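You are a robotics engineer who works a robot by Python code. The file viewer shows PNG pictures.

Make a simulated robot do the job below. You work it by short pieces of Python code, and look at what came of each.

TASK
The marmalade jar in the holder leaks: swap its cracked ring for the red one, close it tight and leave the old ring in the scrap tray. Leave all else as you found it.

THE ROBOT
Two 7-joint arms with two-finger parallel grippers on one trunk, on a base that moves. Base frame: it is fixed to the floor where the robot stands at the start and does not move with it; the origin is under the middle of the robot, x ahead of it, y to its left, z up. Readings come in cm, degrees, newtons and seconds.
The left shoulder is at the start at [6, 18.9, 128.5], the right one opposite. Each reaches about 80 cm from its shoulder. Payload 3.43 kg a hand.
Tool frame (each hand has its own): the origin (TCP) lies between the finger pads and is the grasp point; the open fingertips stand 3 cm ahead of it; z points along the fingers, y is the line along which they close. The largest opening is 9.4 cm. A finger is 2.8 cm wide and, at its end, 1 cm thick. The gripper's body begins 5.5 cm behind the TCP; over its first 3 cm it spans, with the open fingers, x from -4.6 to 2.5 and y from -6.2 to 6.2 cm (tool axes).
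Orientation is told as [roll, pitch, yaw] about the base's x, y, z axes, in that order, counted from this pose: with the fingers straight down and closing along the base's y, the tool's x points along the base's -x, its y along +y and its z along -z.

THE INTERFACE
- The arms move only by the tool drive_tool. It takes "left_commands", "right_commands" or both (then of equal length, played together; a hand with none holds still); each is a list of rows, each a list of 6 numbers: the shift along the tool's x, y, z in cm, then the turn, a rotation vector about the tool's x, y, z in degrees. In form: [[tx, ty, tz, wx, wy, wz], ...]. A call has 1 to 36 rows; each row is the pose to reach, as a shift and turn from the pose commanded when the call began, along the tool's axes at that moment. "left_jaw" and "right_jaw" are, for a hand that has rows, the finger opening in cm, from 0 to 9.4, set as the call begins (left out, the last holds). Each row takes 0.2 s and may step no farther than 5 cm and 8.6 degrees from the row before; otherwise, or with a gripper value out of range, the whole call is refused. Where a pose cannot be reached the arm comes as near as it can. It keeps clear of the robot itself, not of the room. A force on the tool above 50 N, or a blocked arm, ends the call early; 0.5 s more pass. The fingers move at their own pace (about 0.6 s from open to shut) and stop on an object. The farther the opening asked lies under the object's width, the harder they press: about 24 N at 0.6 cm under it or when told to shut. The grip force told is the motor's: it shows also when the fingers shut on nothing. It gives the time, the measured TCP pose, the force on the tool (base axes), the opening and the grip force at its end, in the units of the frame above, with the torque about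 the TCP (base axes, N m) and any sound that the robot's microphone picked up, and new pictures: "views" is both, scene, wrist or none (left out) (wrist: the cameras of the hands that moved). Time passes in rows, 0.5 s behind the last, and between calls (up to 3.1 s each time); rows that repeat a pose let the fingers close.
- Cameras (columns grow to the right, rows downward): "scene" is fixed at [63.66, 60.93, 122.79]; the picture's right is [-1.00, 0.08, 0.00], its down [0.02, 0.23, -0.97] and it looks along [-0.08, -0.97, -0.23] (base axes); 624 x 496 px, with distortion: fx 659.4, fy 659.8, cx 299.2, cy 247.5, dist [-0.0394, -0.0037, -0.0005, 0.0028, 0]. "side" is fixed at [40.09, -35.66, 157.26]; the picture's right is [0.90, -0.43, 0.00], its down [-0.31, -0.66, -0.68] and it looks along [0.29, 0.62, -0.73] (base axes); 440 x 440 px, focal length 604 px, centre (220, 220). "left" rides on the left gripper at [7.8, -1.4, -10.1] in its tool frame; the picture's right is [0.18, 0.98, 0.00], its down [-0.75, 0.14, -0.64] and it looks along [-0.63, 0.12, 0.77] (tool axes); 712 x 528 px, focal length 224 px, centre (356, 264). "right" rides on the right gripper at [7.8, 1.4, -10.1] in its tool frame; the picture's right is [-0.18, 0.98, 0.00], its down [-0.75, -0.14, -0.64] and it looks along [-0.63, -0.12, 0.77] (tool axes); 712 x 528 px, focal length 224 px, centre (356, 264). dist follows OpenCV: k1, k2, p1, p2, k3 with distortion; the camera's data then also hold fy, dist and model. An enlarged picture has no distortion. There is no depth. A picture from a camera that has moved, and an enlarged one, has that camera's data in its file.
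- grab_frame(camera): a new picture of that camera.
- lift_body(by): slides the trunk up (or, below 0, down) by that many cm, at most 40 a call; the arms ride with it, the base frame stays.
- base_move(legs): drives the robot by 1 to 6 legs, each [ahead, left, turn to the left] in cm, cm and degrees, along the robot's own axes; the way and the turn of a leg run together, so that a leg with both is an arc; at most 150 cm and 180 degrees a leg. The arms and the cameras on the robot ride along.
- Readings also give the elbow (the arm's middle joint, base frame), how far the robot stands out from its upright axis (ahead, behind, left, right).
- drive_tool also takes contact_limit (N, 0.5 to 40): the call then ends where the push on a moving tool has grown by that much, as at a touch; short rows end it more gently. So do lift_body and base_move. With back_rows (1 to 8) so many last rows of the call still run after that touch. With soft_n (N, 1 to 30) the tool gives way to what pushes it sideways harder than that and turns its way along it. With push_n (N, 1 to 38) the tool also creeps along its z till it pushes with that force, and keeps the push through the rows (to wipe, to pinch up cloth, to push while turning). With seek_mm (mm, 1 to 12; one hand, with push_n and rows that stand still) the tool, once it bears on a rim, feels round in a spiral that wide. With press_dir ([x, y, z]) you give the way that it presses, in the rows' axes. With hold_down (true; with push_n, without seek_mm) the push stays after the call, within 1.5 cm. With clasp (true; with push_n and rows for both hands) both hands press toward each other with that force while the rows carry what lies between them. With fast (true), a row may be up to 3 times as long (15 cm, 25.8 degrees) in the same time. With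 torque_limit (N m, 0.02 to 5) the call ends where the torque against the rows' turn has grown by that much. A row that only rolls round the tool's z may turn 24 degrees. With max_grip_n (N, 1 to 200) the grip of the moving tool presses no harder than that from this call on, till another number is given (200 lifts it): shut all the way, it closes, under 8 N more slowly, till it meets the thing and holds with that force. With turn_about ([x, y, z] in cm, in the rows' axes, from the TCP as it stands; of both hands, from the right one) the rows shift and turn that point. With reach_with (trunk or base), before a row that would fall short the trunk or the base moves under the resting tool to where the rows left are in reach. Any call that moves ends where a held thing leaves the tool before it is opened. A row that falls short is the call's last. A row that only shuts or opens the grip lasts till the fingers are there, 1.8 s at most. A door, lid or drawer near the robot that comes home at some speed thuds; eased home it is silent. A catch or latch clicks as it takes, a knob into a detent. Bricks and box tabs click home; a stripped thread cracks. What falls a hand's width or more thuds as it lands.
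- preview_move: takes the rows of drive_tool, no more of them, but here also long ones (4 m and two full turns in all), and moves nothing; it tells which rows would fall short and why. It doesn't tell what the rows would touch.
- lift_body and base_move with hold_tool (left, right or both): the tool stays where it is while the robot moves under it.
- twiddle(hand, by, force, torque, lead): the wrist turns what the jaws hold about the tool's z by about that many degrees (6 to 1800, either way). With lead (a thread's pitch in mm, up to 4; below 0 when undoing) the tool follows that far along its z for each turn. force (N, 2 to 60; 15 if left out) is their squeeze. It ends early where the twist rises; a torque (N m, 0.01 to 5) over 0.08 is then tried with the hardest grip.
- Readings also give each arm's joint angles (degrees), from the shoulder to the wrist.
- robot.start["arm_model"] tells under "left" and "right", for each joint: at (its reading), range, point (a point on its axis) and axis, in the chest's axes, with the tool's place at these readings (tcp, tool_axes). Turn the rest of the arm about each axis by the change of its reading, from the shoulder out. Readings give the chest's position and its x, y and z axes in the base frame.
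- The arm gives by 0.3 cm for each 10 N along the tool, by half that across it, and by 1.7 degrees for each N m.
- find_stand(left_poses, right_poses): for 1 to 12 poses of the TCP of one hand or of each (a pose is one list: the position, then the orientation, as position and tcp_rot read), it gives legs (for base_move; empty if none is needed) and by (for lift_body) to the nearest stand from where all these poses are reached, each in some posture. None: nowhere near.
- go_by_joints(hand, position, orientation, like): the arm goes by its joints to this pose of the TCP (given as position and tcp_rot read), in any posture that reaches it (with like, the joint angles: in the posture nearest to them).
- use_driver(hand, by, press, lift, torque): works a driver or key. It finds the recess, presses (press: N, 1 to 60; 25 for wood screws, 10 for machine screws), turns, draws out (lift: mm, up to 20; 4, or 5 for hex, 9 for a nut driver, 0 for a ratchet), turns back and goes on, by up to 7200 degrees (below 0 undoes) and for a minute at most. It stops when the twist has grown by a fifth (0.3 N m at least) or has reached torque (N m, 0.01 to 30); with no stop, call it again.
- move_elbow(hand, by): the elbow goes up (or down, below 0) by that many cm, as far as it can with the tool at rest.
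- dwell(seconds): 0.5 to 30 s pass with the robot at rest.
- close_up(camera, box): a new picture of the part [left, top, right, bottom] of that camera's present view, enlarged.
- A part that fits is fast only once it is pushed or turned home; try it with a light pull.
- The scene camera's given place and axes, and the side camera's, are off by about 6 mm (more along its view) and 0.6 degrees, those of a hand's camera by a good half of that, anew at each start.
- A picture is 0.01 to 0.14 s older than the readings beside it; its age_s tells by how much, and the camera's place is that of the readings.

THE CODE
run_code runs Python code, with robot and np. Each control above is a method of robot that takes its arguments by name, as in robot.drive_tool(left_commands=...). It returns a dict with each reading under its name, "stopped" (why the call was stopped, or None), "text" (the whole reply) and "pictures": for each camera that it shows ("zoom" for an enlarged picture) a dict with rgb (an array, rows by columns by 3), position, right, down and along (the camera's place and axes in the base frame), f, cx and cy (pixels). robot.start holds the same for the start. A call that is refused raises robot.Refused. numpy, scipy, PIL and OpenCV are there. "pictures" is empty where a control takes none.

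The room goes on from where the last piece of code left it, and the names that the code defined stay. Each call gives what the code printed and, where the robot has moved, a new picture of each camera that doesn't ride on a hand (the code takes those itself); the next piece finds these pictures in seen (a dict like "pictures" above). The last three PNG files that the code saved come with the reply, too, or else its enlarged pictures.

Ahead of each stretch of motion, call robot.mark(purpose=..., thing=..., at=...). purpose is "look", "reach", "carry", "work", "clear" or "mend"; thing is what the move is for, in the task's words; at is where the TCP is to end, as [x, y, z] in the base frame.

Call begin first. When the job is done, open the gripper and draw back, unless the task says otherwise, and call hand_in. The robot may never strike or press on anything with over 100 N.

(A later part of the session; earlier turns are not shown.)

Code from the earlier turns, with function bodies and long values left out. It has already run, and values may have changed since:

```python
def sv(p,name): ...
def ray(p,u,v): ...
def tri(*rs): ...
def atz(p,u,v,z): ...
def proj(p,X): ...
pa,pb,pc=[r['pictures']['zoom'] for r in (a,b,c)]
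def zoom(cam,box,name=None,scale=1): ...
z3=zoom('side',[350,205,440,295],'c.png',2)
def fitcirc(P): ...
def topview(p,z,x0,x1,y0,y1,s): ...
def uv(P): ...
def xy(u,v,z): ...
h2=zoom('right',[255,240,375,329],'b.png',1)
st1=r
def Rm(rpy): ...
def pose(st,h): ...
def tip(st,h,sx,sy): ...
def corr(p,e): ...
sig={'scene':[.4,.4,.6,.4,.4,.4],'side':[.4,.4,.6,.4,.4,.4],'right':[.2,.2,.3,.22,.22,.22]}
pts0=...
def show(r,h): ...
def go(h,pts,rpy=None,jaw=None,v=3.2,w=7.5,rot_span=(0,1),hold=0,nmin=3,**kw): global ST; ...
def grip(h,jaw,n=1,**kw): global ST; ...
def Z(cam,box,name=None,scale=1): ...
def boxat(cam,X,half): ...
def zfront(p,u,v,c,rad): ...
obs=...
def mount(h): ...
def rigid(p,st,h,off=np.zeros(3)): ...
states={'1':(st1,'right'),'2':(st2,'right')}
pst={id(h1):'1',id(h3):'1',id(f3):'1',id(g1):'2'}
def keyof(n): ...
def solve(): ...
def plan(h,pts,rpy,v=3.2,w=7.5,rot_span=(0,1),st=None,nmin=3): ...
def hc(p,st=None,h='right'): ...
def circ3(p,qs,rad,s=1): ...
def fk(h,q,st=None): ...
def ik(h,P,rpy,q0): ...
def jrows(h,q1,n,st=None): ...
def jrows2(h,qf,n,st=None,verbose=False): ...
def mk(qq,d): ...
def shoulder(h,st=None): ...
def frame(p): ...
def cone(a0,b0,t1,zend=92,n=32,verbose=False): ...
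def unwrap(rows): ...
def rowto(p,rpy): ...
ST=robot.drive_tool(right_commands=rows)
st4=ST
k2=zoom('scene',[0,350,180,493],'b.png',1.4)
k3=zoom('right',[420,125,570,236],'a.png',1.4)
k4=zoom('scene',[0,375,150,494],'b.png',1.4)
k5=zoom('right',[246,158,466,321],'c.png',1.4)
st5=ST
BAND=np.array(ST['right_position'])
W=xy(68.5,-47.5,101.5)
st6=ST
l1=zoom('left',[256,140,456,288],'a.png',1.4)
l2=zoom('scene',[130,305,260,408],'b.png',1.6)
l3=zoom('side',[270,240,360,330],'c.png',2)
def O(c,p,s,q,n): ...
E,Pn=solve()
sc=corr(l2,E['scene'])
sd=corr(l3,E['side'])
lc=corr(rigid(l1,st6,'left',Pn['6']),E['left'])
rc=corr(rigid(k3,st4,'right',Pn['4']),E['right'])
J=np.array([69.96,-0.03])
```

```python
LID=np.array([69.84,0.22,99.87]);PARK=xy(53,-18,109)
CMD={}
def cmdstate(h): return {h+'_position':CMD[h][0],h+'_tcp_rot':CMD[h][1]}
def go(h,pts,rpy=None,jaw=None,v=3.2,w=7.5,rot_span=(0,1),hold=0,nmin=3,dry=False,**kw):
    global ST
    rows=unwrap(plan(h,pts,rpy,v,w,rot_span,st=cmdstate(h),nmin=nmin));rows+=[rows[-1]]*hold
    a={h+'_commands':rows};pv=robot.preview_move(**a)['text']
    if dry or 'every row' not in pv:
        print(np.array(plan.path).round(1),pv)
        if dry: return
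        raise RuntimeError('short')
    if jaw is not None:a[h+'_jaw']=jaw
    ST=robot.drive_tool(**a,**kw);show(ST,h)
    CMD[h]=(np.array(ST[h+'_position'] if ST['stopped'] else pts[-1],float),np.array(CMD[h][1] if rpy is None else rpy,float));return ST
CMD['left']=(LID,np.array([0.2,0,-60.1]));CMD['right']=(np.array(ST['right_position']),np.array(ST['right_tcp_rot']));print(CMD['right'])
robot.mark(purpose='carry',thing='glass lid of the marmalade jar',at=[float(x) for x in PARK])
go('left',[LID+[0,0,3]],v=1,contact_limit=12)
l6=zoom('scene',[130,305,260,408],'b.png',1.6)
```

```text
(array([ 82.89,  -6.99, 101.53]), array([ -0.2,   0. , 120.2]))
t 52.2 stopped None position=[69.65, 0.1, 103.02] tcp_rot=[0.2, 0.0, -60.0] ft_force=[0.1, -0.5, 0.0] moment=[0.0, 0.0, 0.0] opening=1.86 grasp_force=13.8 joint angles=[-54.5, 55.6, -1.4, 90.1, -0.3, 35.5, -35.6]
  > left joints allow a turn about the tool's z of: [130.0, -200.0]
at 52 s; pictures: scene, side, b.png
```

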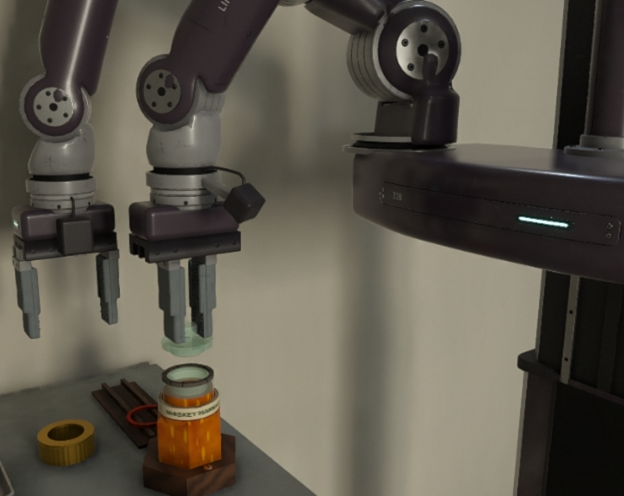

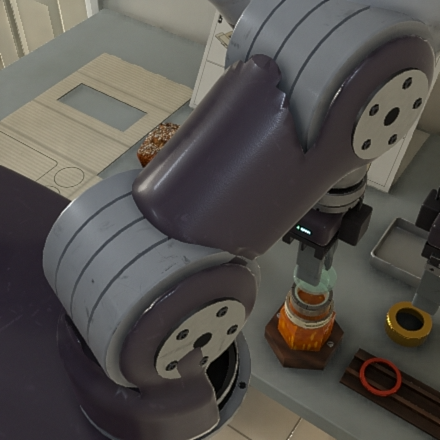

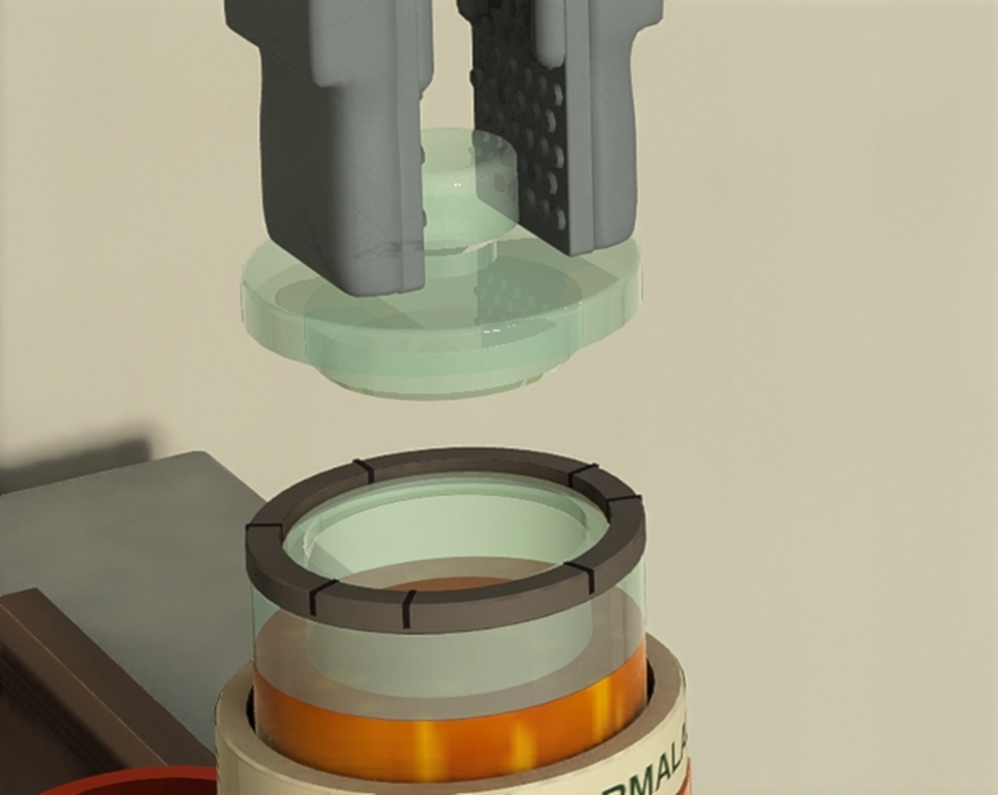

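```python
go('left',[LID+[0,0,6],PARK])
m1=zoom('scene',[152,352,228,412],'a.png',1.6)
m2=zoom('side',[280,268,344,332],'b.png',2)
robot.mark(purpose='reach',thing='cracked ring',at=[69.96,-0.03,98.6])
go('right',[[*J,103.5],[*J,100.6]],[0,0,120],jaw=6.6,v=3,hold=1);st8=ST
m3=zoom('right',[246,140,466,303],'c.png',1.5)
```

```text
t 54.2 stopped None position=[54.75, 10.76, 108.99] tcp_rot=[0.2, 0.0, -60.0] ft_force=[-0.2, -0.3, -0.2] moment=[-0.01, 0.02, 0.0] opening=1.86 grasp_force=14.1 joint angles=[-47.6, 23.0, 8.8, 130.9, -0.4, 17.0, -42.3]
  > left joints allow a turn about the tool's z of: [130.0, -210.0]
t 56.8 stopped None position=[69.97, -0.0, 100.8] tcp_rot=[-0.1, 0.0, 120.3] ft_force=[-0.5, 0.3, -0.7] moment=[0.0, 0.01, 0.0] opening=6.57 grasp_force=0.0 joint angles=[1.0, 40.2, 5.7, 134.6, 1.5, -0.7, -92.5]
  > right joints allow a turn about the tool's z of: [360.0, -240.0]
at 57 s; pictures: scene, side, a.png, b.png, c.png
```

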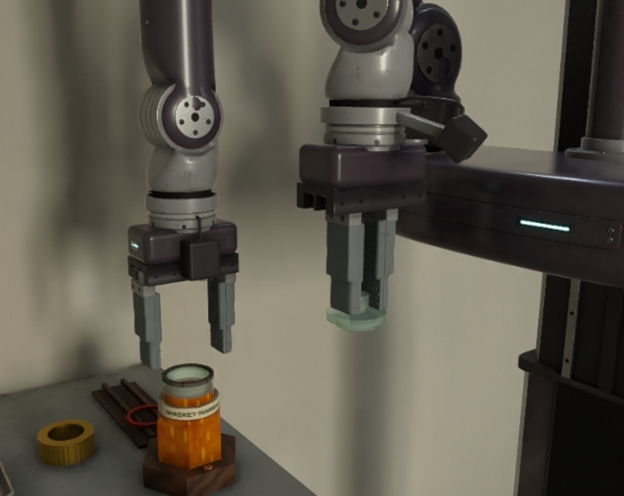

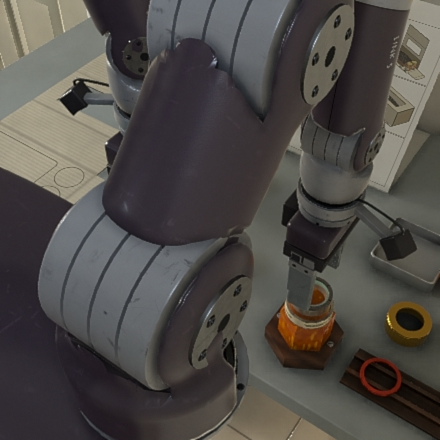

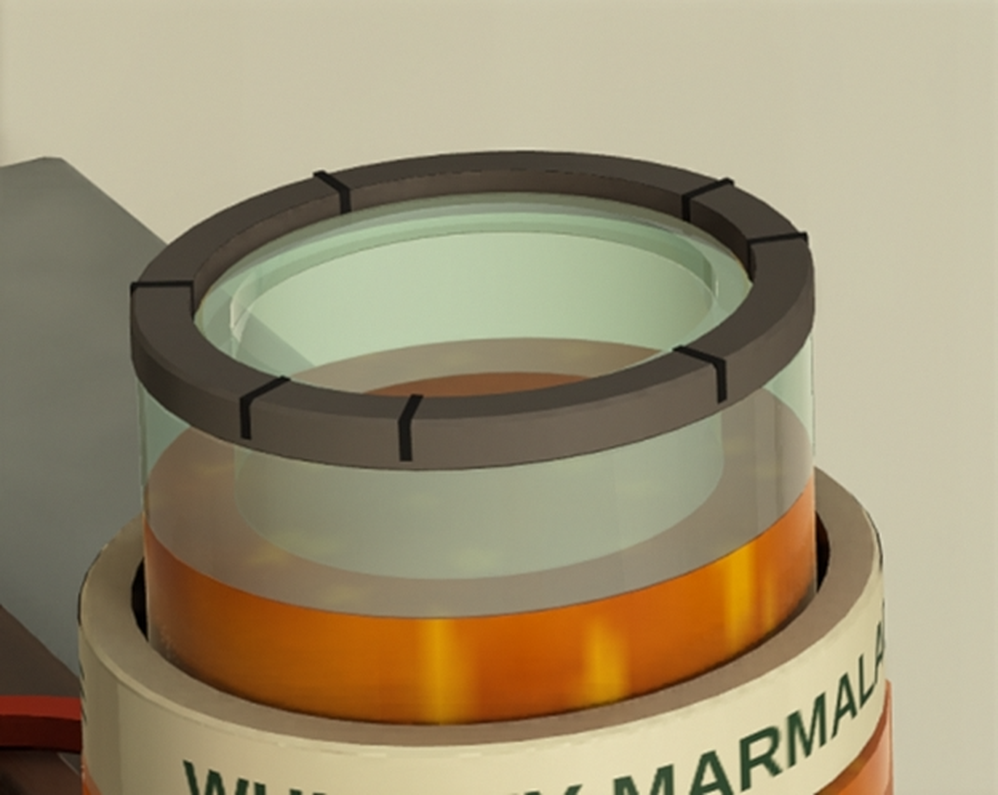

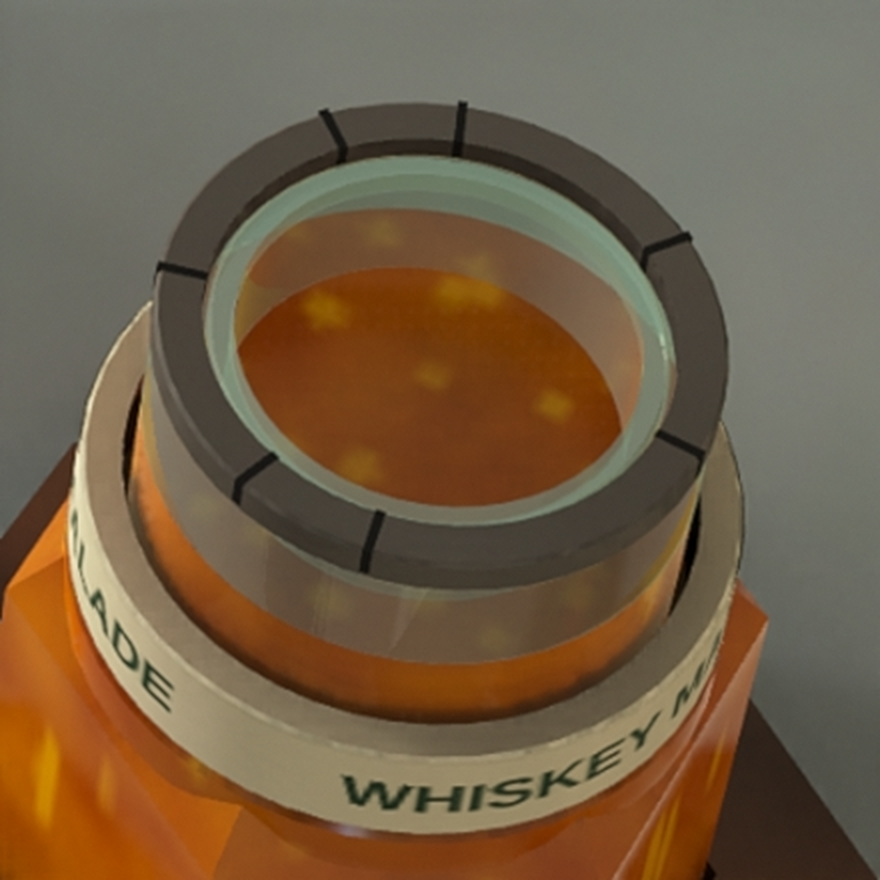

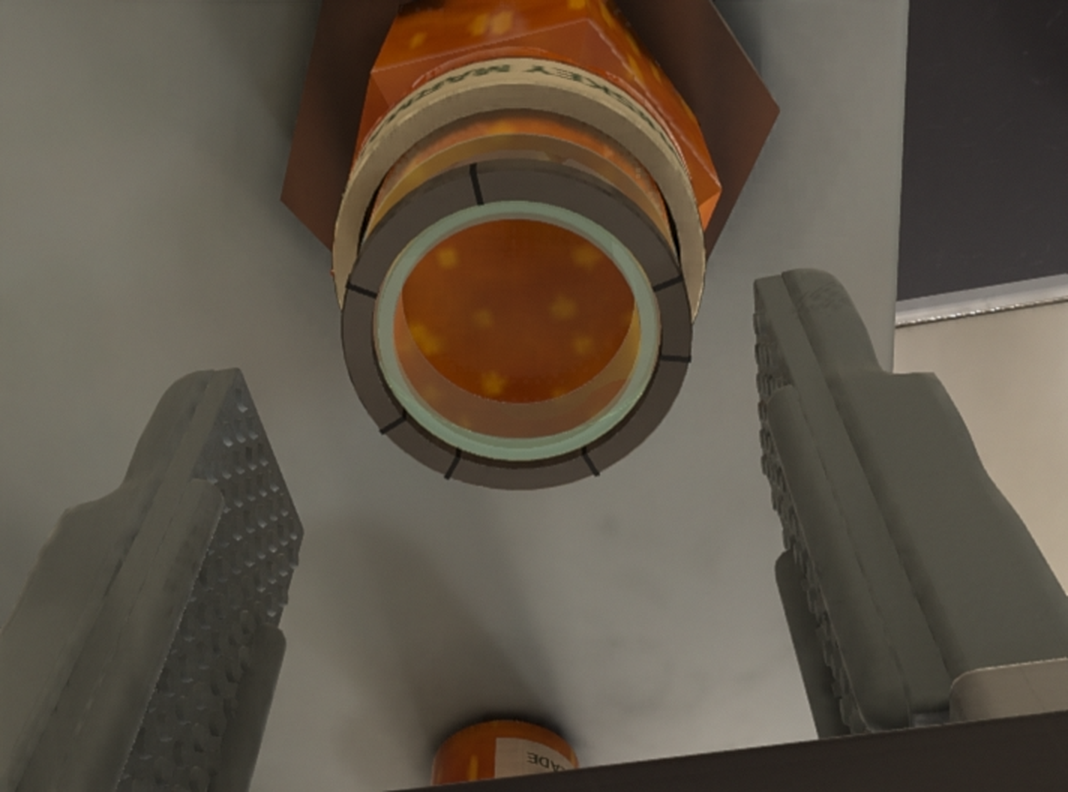

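```python
def ellpts(p,qs,z,s): return fitcirc([atz(p,u/s,v/s,z) for u,v in qs])
rc=hc(m3)
print(ellpts(rc,[(517,201),(661,325),(374,325),(460,449),(585,448),(405,416)],96.0,1.5))
print('c3',atz(rc,598/1.5,474/1.5,96.0),Pn['c3'],'c2',atz(rc,447/1.5,477/1.5,96.0),Pn['c2'],'c5',atz(rc,690/1.5,359/1.5,96.0),Pn['c5'])
print(tri(ray(rc,598/1.5,474/1.5),ray(corr(m1,E['scene']),721/1.6,364/1.6)))
print(robot.grab_frame(camera='right')['pictures']['right']['position'])
```

```text
(array([69.968, -0.184]), np.float64(2.113), np.float64(0.028))
c3 [67.963  1.549 96.   ] [68.022  1.632 95.994] c2 [70.245  2.448 96.   ] [70.269  2.545 96.002] c5 [67.444 -0.824 96.   ] [67.486 -0.728 96.058]
(array([67.98,  1.58, 95.96]), [0.03, 0.03])
[ 72.66  -7.3  110.85]
at 57 s; pictures: none, as the robot has not moved
```

```python
go('right',[CMD['right'][0]+[-0.03,-0.08,-2.15]],v=1,hold=2);st9=ST
n1=zoom('scene',[130,330,246,422],'a.png',1.6)
n3=zoom('right',[246,140,466,303],'c.png',1.5)
```

```text
t 58.0 stopped None position=[69.98, -0.06, 98.67] tcp_rot=[-0.1, -0.1, 120.2] ft_force=[-0.6, 0.4, 0.2] moment=[0.0, -0.01, 0.0] opening=6.57 grasp_force=0.0 joint angles=[1.3, 43.9, 7.4, 132.5, -0.6, -4.0, -90.6]
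  > right joints allow a turn about the tool's z of: [360.0, -240.0]
at 58 s; pictures: scene, side, a.png, c.png
```

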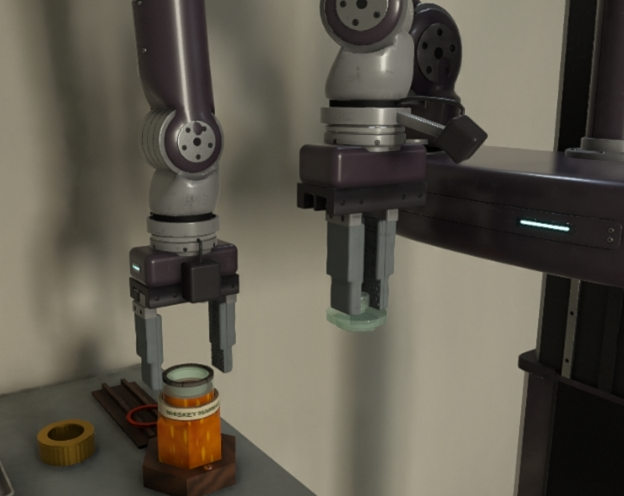

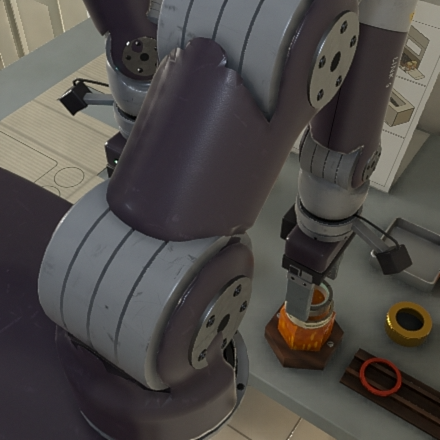

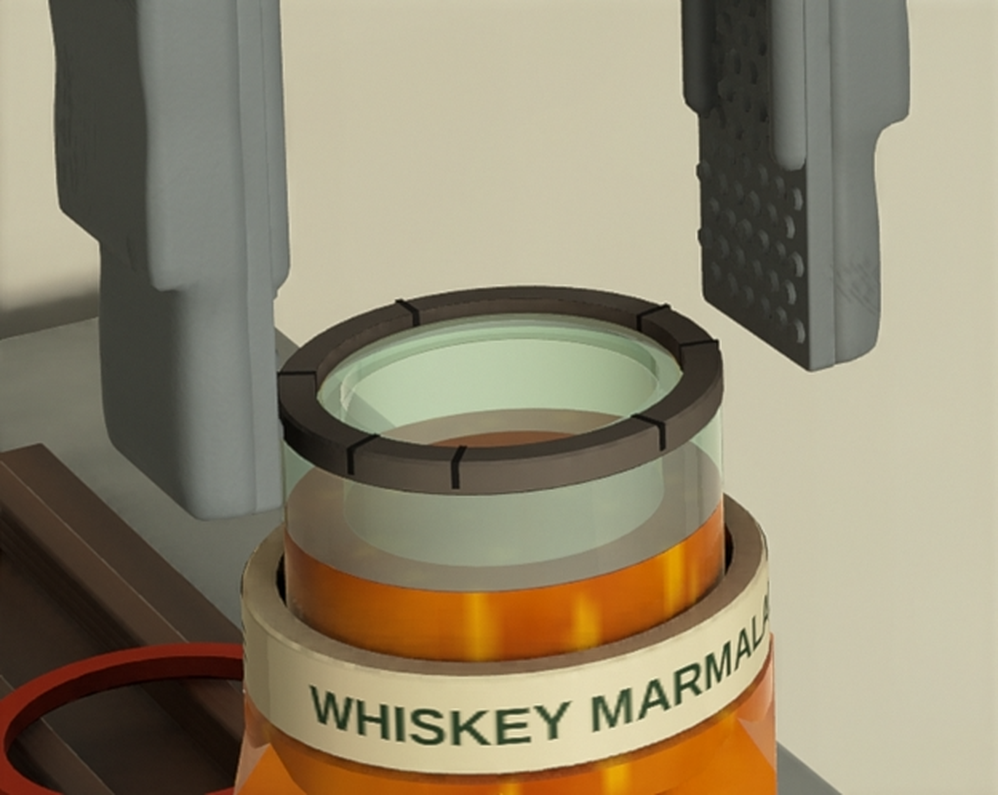

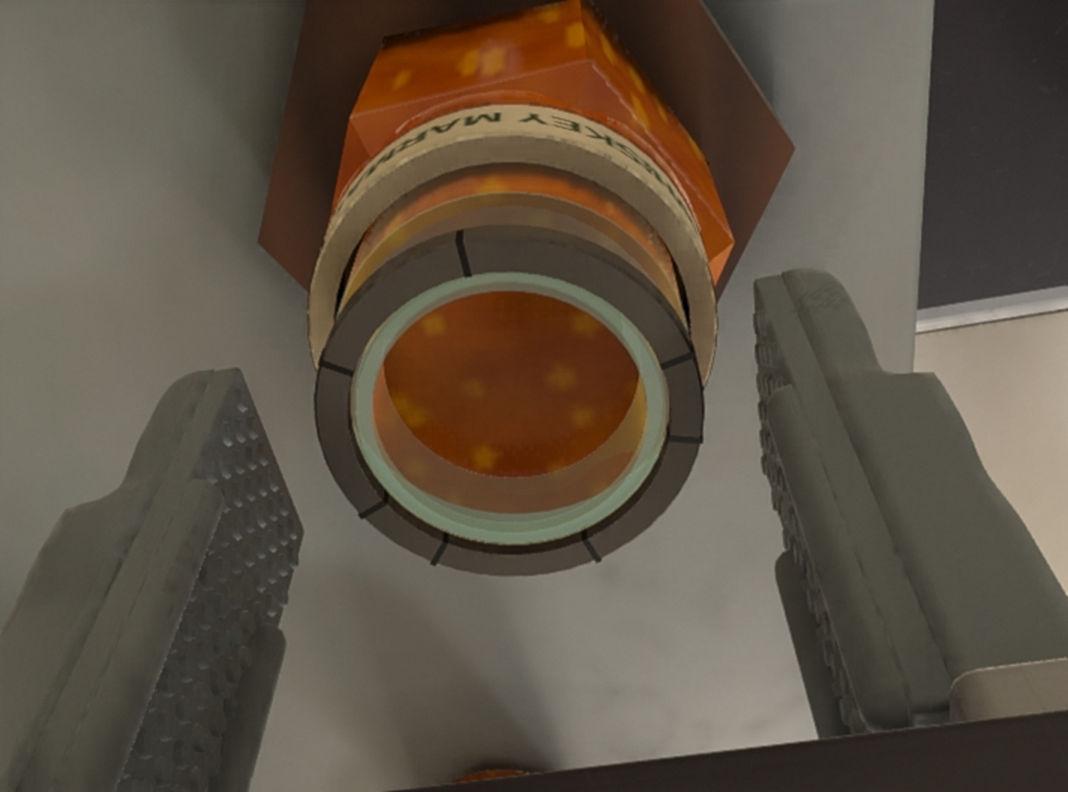

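```python
states.update({'8':(st8,'right'),'9':(st9,'right')});pst.update({id(m3):'8',id(n3):'9'})
O('scene',n1,1.6,(282,507),tip(st9,'right',-1,-1));O('scene',n1,1.6,(811,372),tip(st9,'right',-1,1));O('scene',n1,1.6,(704,297),tip(st9,'right',1,1))
O('right',n3,1.5,(239,367),tip(st9,'right',1,-1));O('right',n3,1.5,(304,528),tip(st9,'right',-1,-1));O('right',n3,1.5,(754,279),tip(st9,'right',1,1))
pts0.update(i1=[71,1.8,96],i3=[68.4,1.4,96],i5=[68,-.6,96],i7=[71,-1.8,96])
O('right',n3,1.5,(385,504),'i1');O('scene',m1,1.6,(285,378),'i1');O('side',m2,2,(461,131),'i7x') if 0 else None
O('right',n3,1.5,(587,541),'i3');O('scene',m1,1.6,(678,348),'i3');O('side',m2,2,(206,275),'i3')
O('right',n3,1.5,(669,439),'i5');O('scene',m1,1.6,(686,195),'i5x') if 0 else None
O('scene',m1,1.6,(750,241),'i5');O('side',m2,2,(274,455),'i5')
O('right',n3,1.5,(467,276),'i7');O('scene',m1,1.6,(345,189),'i7');O('side',m2,2,(658,434),'i7')
O('side',m2,2,(460,132),'i1')
E,Pn=solve()
rc=corr(rigid(n3,st9,'right',Pn['9']),E['right']);zt=np.mean([Pn[k][2] for k in ('i1','i3','i5','i7')])-.02
c=ellpts(rc,[(508,272),(669,410),(351,405),(445,543),(587,542),(385,504)],zt,1.5);print(zt,c)
P,Rr=pose(st9,'right');print('ring top in tool',Rr.T@(np.r_[c[0],zt]-P-Pn['9']))
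sd=corr(m2,E['side']);print('ring',ellpts(sd,[(420,130),(677,360),(455,524),(204,305)],zt,2),'lip in',ellpts(sd,[(450,506),(644,360),(235,305),(420,175)],zt-.15,2))
```

```text
{'scene': array([-0.332,  0.194, -1.247,  0.323,  0.376, -0.309]), 'side': array([-0.024, -0.065,  0.515, -0.128,  0.181, -0.135]), 'right': array([ 0.308,  0.208,  0.275, -0.087,  0.216, -0.267]), 'left': array([-0.165, -0.021,  0.653, -0.036, -0.063,  0.039])}
{'screw': array([68.01 ,  3.381, 87.474]), 'rackA': array([76.114, -4.745, 85.392]), 'rackB': array([70.896, -7.687, 85.394]), 'rackC': array([ 84.408, -19.216,  85.385]), 'railC': array([ 83.277, -19.957,  86.121]), 'band': array([69.982, -0.058, 96.875]), 'c3': array([68.023,  1.623, 96.006]), 'c2': array([70.27 ,  2.535, 96.015]), 'c5': array([67.488, -0.735, 96.068]), 'i1': array([71.249,  1.732, 96.029]), 'i3': array([68.337,  1.352, 96.013]), 'i5': array([67.905, -0.617, 96.004]), 'i7': array([71.145, -1.873, 95.991]), '1': array([ 0.021, -0.059, -0.011]), '2': array([ 0.044, -0.023,  0.072]), '4': array([ 0.008, -0.1  ,  0.045]), '5': array([ 0.009, -0.017,  0.031]), '6': array([-0.105,  0.118, -0.063]), '8': array([ 0.,  0., -0.]), '9': array([-0.005,  0.035, -0.062])}
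[1.936 2.924 1.371 2.942 0.088]
('cost', np.float64(30.968842107758746), 218, np.float64(2.1759341009573157), 'sd', array([0.044, 0.047, 0.095]))
95.9888829241245 (array([69.968, -0.022]), np.float64(2.156), np.float64(0.025))
ring top in tool [-0.001  0.009  2.619]
ring (array([70.007, -0.007]), np.float64(2.159), np.float64(0.032)) lip in (array([69.98 , -0.054]), np.float64(1.842), np.float64(0.003))
at 58 s; pictures: none, as the robot has not moved
```

```python
go('right',[CMD['right'][0]+[0,0,-0.07]],jaw=0,max_grip_n=10,hold=3);st10=ST
RINGPOSE=np.array(ST['right_position'])
n4=zoom('scene',[130,330,246,422],'a.png',1.6);n4r=zoom('right',[246,140,466,303])
T=xy(81.7,-41.3,88.6)
if 4.8<ST['right_opening']<5.5:
    robot.mark(purpose='carry',thing='cracked ring',at=[float(x) for x in T])
    go('right',[CMD['right'][0]+[0,0,2]],v=.6,contact_limit=10)
n5=zoom('scene',[130,320,246,412],'b.png',1.6)
n6=zoom('right',[246,140,466,303],'c.png',1.5)
```

```text
t 60.6 stopped None position=[69.94, -0.03, 98.65] tcp_rot=[0.1, -0.2, 120.3] ft_force=[-0.3, 1.3, 1.9] moment=[0.0, -0.01, -0.01] opening=5.11 grasp_force=8.8 joint angles=[1.6, 44.1, 7.2, 132.3, -2.9, -3.5, -88.6]
  > right joints allow a turn about the tool's z of: [360.0, -240.0]
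t 62.0 stopped None position=[70.05, 0.06, 100.51] tcp_rot=[0.1, -0.1, 120.3] ft_force=[0.8, 0.6, 0.0] moment=[-0.02, -0.02, 0.0] opening=5.11 grasp_force=9.0 joint angles=[1.2, 41.2, 5.2, 134.7, -5.7, -1.0, -85.5]
  > right joints allow a turn about the tool's z of: [360.0, -240.0]
at 62 s; pictures: scene, side, a.png, b.png, c.png
```

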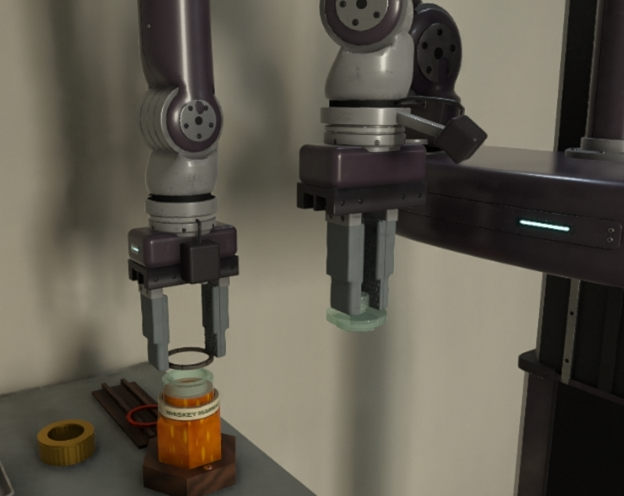

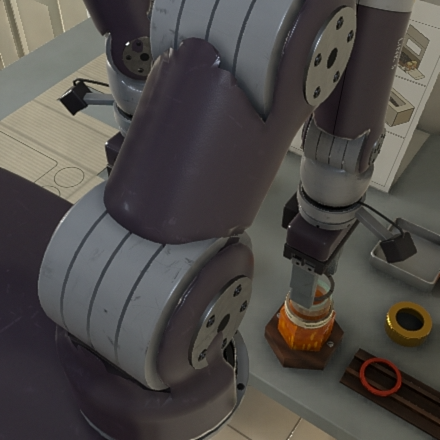

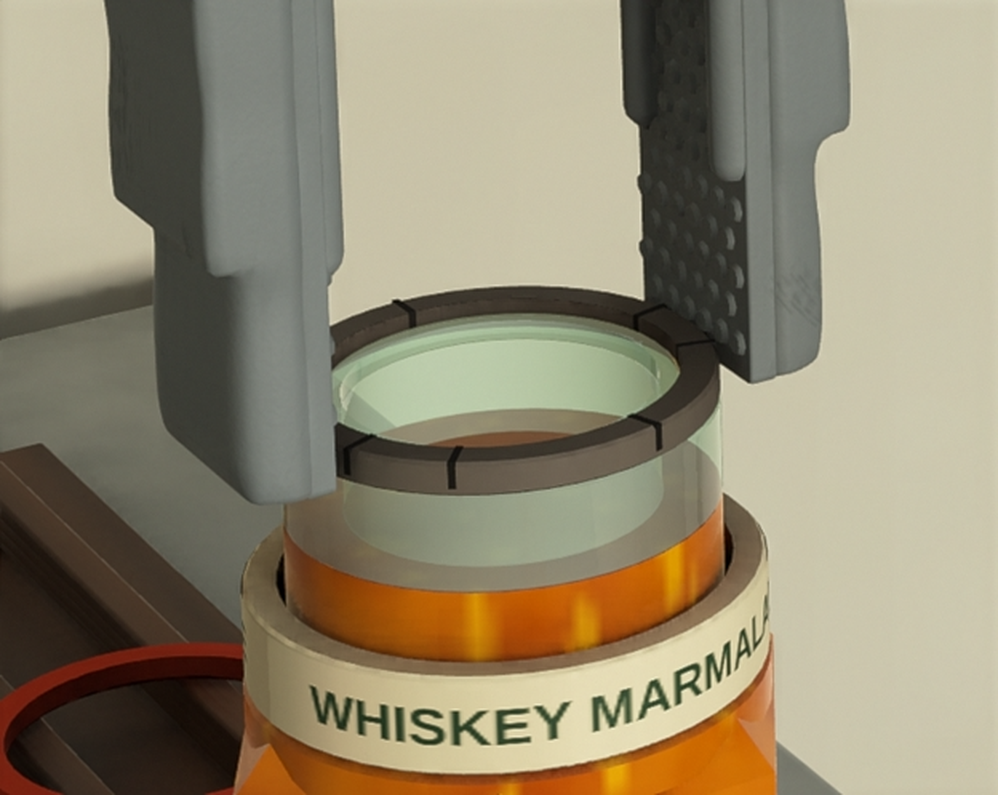

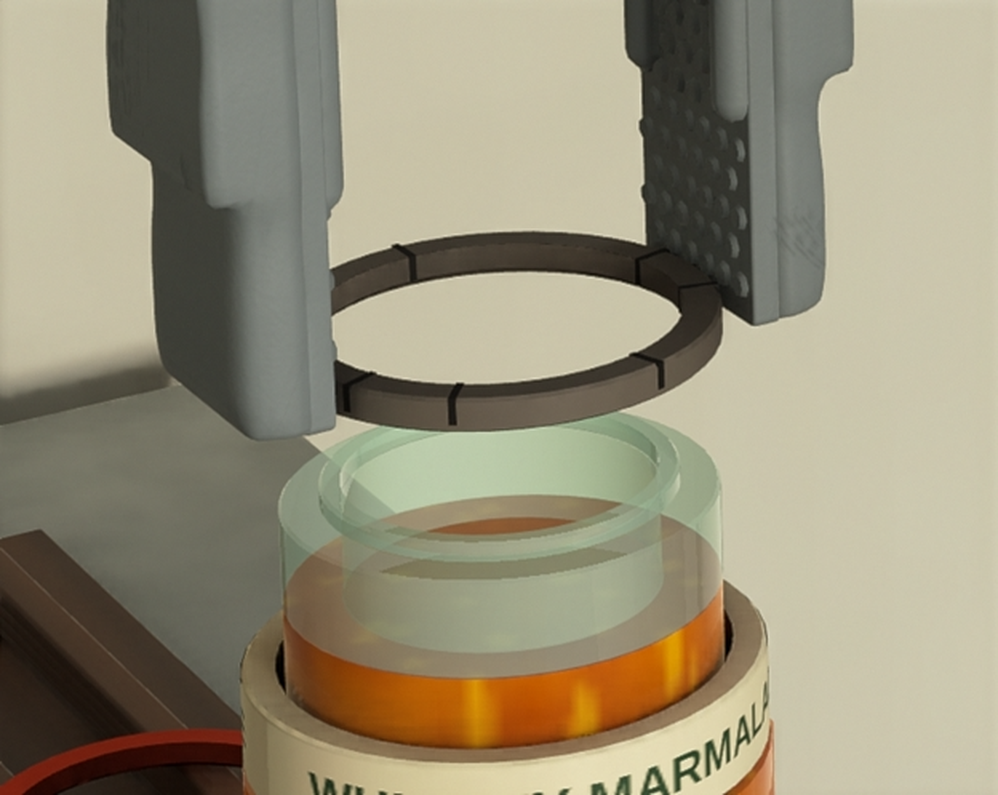

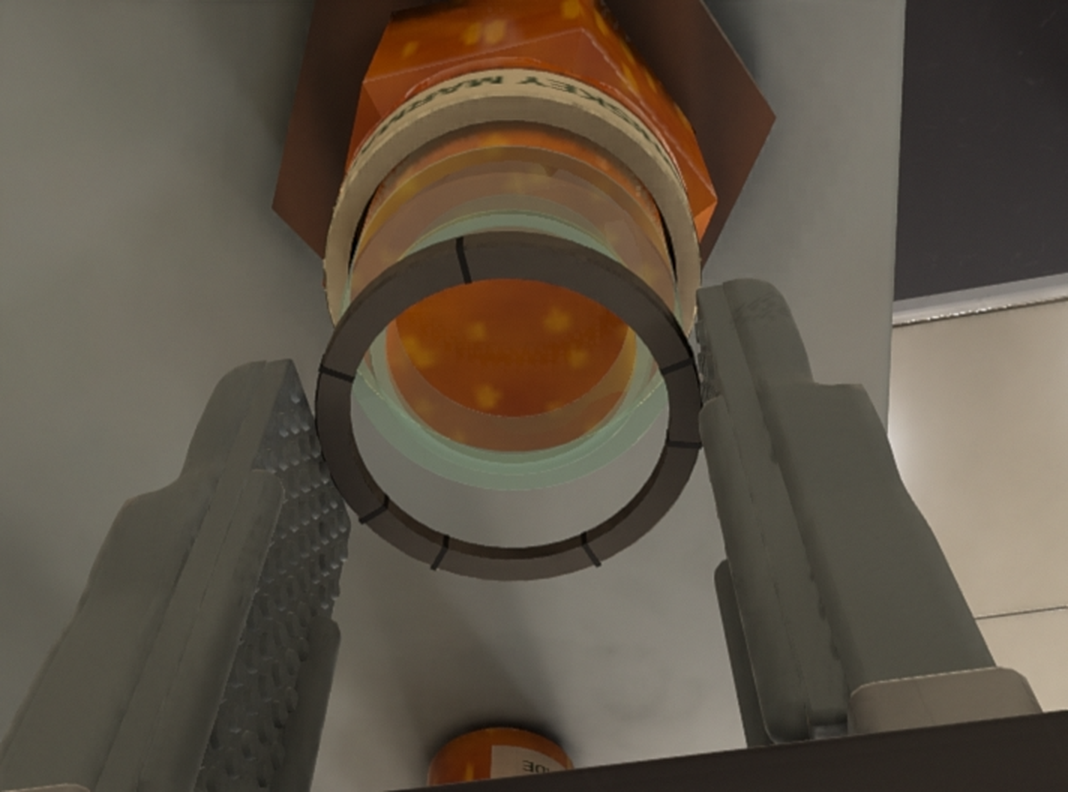

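```python
a_=corr(rigid(h2,st1,'right',Pn['1']),E['right']);b_=corr(z3,E['side'])
for qa,qb in (((555,160),(213,475)),((273,197),(815,772)),((600,345),(465,118))):
    X,e=tri(ray(a_,*qa),ray(b_,qb[0]/2,qb[1]/2));print(uv(X),e)
CMD['right']=(CMD['right'][0]+[0.03,0.07,0.18],CMD['right'][1])
T=xy(81.9,-41.5,88.6)
go('right',[[*T[:2],102],[*T[:2],93]],[0,0,75],v=3.2,rot_span=(0.05,.8))
t1=robot.grab_frame(camera='right')['pictures']['right'];sv(t1,'a.png')
t2=zoom('right',[226,110,486,303],'b.png',1.4)
m4=zoom('side',[280,268,344,332],'c.png',2);m5=zoom('scene',[152,352,228,412])
```

```text
[ 78.154 -36.774  87.21 ] [0.01, 0.01]
[ 78.236 -46.451  86.98 ] [0.04, 0.04]
[ 87.527 -36.92   87.05 ] [0.05, 0.05]
t 64.4 stopped None position=[91.63, 5.07, 93.03] tcp_rot=[-0.1, 0.0, 75.0] ft_force=[-0.7, 0.4, -0.1] moment=[-0.02, 0.01, 0.0] opening=5.11 grasp_force=8.4 joint angles=[8.2, 75.6, -7.4, 78.9, -0.1, 32.8, -52.8]
  > right joints allow a turn about the tool's z of: [220.0, -120.0]
at 64 s; pictures: scene, side, a.png, b.png, c.png
```

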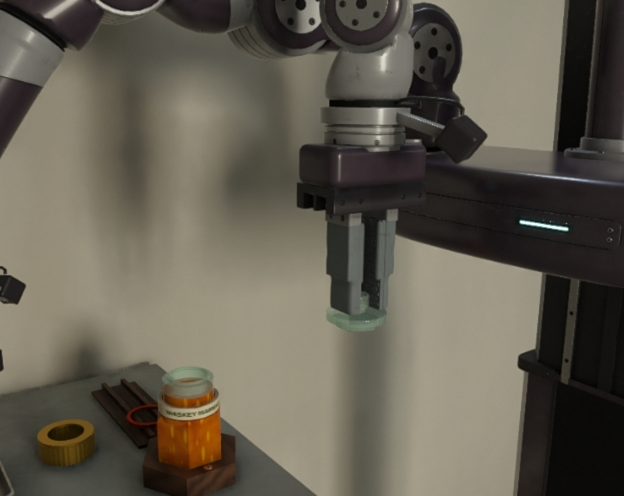

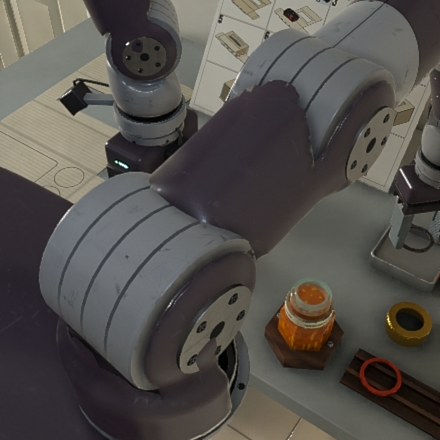

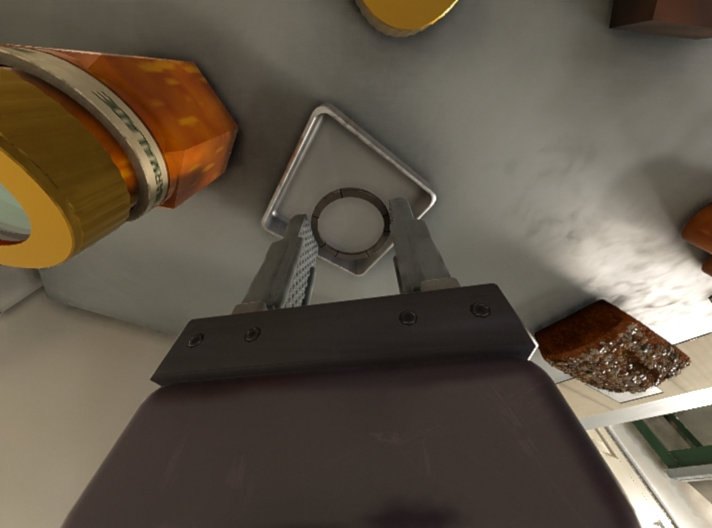

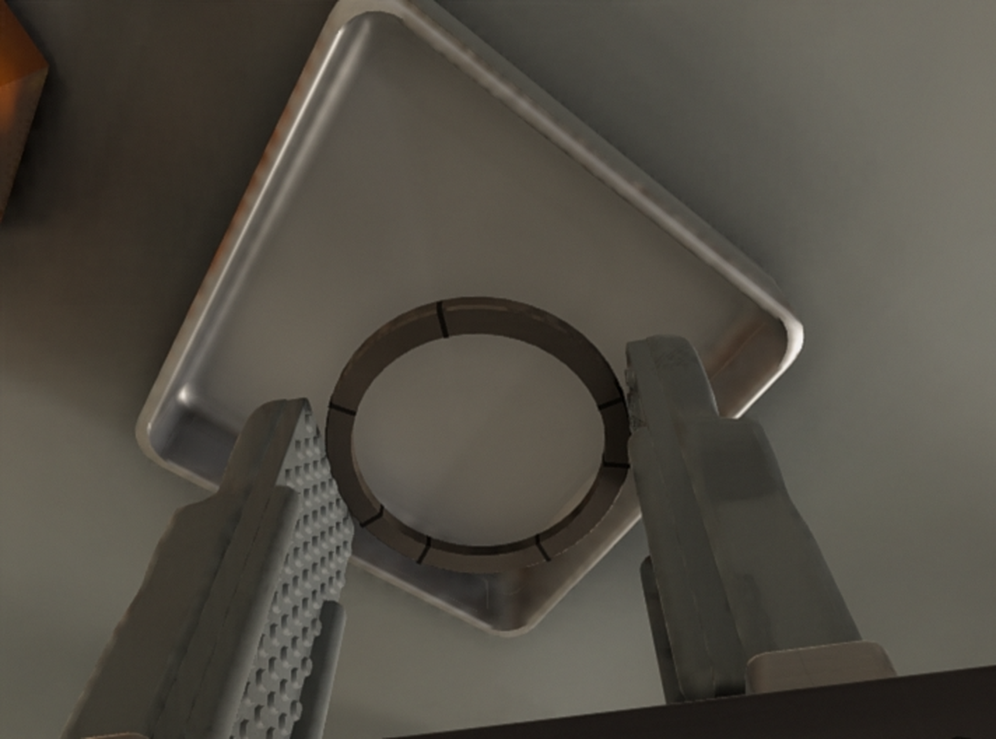

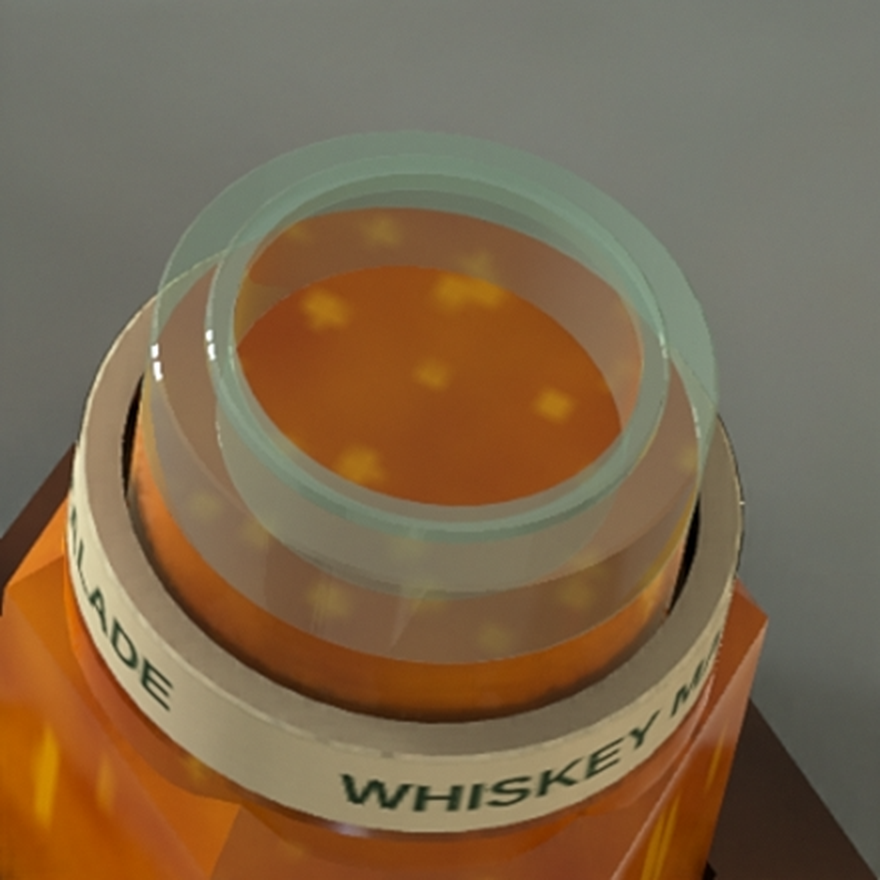

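```python
rc=hc(t1);c=ellpts(rc,[(0,152),(50,200),(74,240),(60,264),(20,267)],96.9,1);print('jar2',c,uv(np.r_[c[0],0]))
cs=np.array([atz(rc,*q,87.1) for q in [(322,109),(436,197),(264,224),(359,275)]]);print(uv(cs.mean(0)))
T=np.r_[cs.mean(0)[:2],87.9]
P,Rr=pose(ST,'right');print('jar2 in tool at tray',Rr.T@(np.r_[c[0],96.9]-T))
assert np.linalg.norm(c[0]-T[:2])>11 and np.linalg.norm(uv(T)[:2]-[82.85,-41.7])<.6
go('right',[[*T[:2],91],T],v=.6,contact_limit=3)
t3=zoom('right',[206,110,506,332],'b.png',1.4)
```

```text
jar2 (array([99.76 , -4.345]), np.float64(2.86), np.float64(0.02)) [ 84.222 -53.643   0.   ]
[ 82.581 -41.542  87.1  ]
jar2 in tool at tray [ 7.397 -9.733 -8.983]
t 67.3 stopped stopped in row 11 (right hand): the force on the tool changed by as much as was asked; the commanded pose now lies on the row's line, as far along as the tool got position=[92.34, 5.46, 88.38] tcp_rot=[-0.1, 0.0, 75.0] ft_force=[1.1, -0.4, -0.1] moment=[0.0, -0.02, 0.01] opening=5.11 grasp_force=9.1 joint angles=[8.3, 83.9, -7.1, 69.9, -0.1, 33.2, -52.9]
  > right joints allow a turn about the tool's z of: [220.0, -120.0]
  > stopped in row 11 (right hand): the force on the tool changed by as much as was asked; the commanded pose now lies on the row's line, as far along as the tool got
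at 67 s; pictures: scene, side, b.png
```

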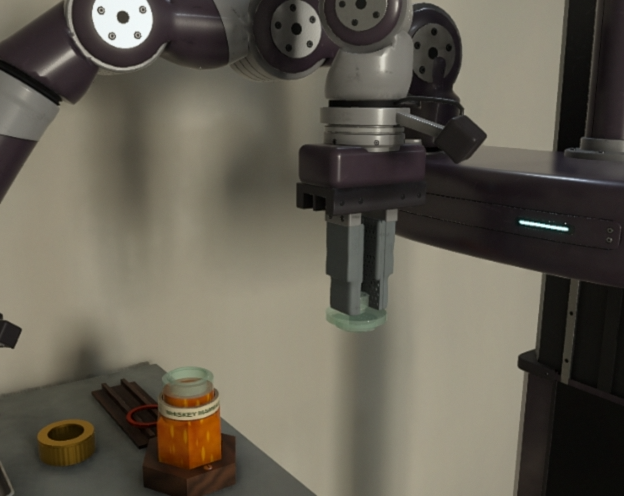

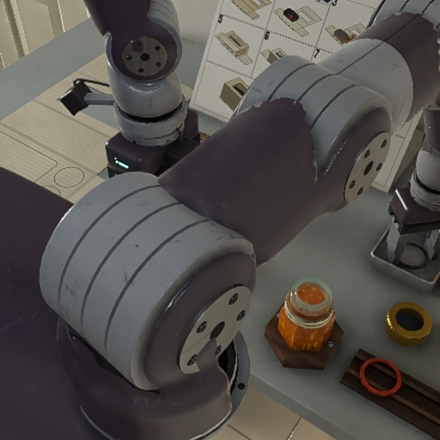

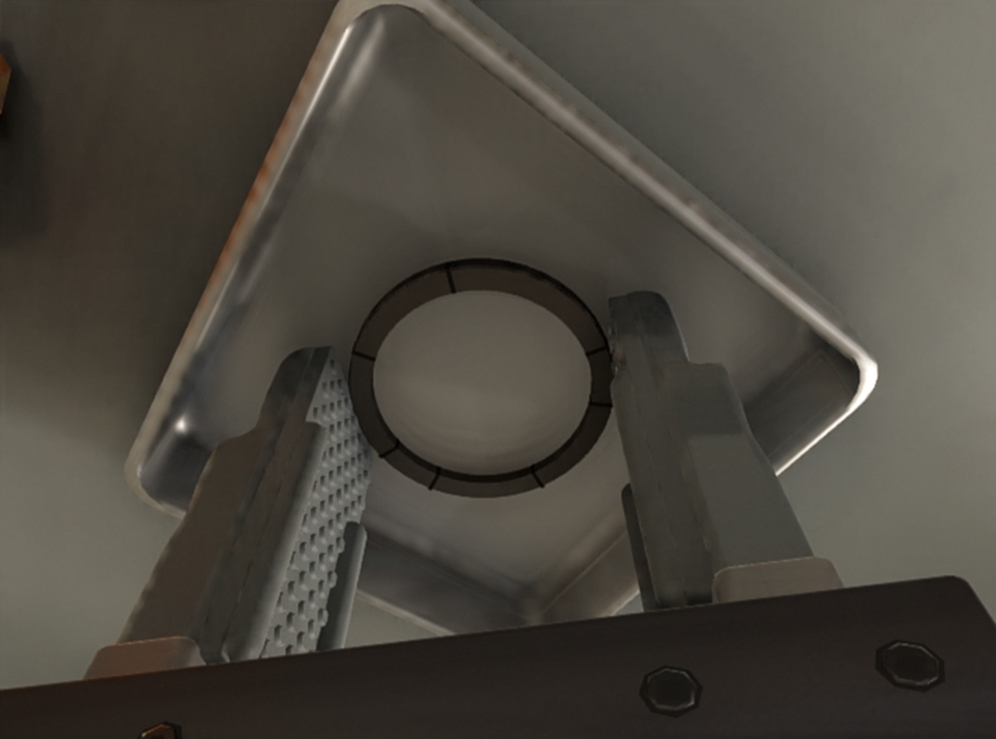

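```python
RED=np.array([75.56,-9.79])
robot.mark(purpose='clear',thing='cracked ring',at=[float(T[0]),float(T[1]),88.4])
grip('right',6.3)
CMD['right']=(np.array(ST['right_position']),np.array([0,0,75.]))
robot.mark(purpose='reach',thing='red ring',at=[75.56,-9.79,89.15])
go('right',[[*T[:2],97.5],[*RED,97.5],[*RED,91.2]],[0,0,120],v=3.2,rot_span=(.2,.82),hold=1);st11=ST
r1=zoom('right',[246,140,466,303],'a.png',1.5)
r2=zoom('scene',[90,360,200,447],'b.png',1.5)
r3=zoom('side',[350,205,440,295],'c.png',1.5)
```

```text
t 67.8 stopped None position=[92.36, 5.44, 88.38] tcp_rot=[0.0, 0.0, 75.0] ft_force=[-0.1, 0.4, 0.1] moment=[-0.01, 0.0, 0.03] opening=6.32 grasp_force=0.1 joint angles=[8.3, 84.0, -7.2, 69.8, -0.1, 33.3, -53.0]
  > right joints allow a turn about the tool's z of: [220.0, -120.0]
t 70.6 stopped None position=[75.34, -10.01, 91.05] tcp_rot=[0.0, -0.1, 119.9] ft_force=[0.1, -0.8, -0.3] moment=[0.0, 0.0, 0.0] opening=6.32 grasp_force=0.0 joint angles=[23.9, 55.9, 13.8, 117.4, -0.4, -7.2, -113.2]
  > right joints allow a turn about the tool's z of: [280.0, -60.0]
at 71 s; pictures: scene, side, a.png, b.png, c.png
```

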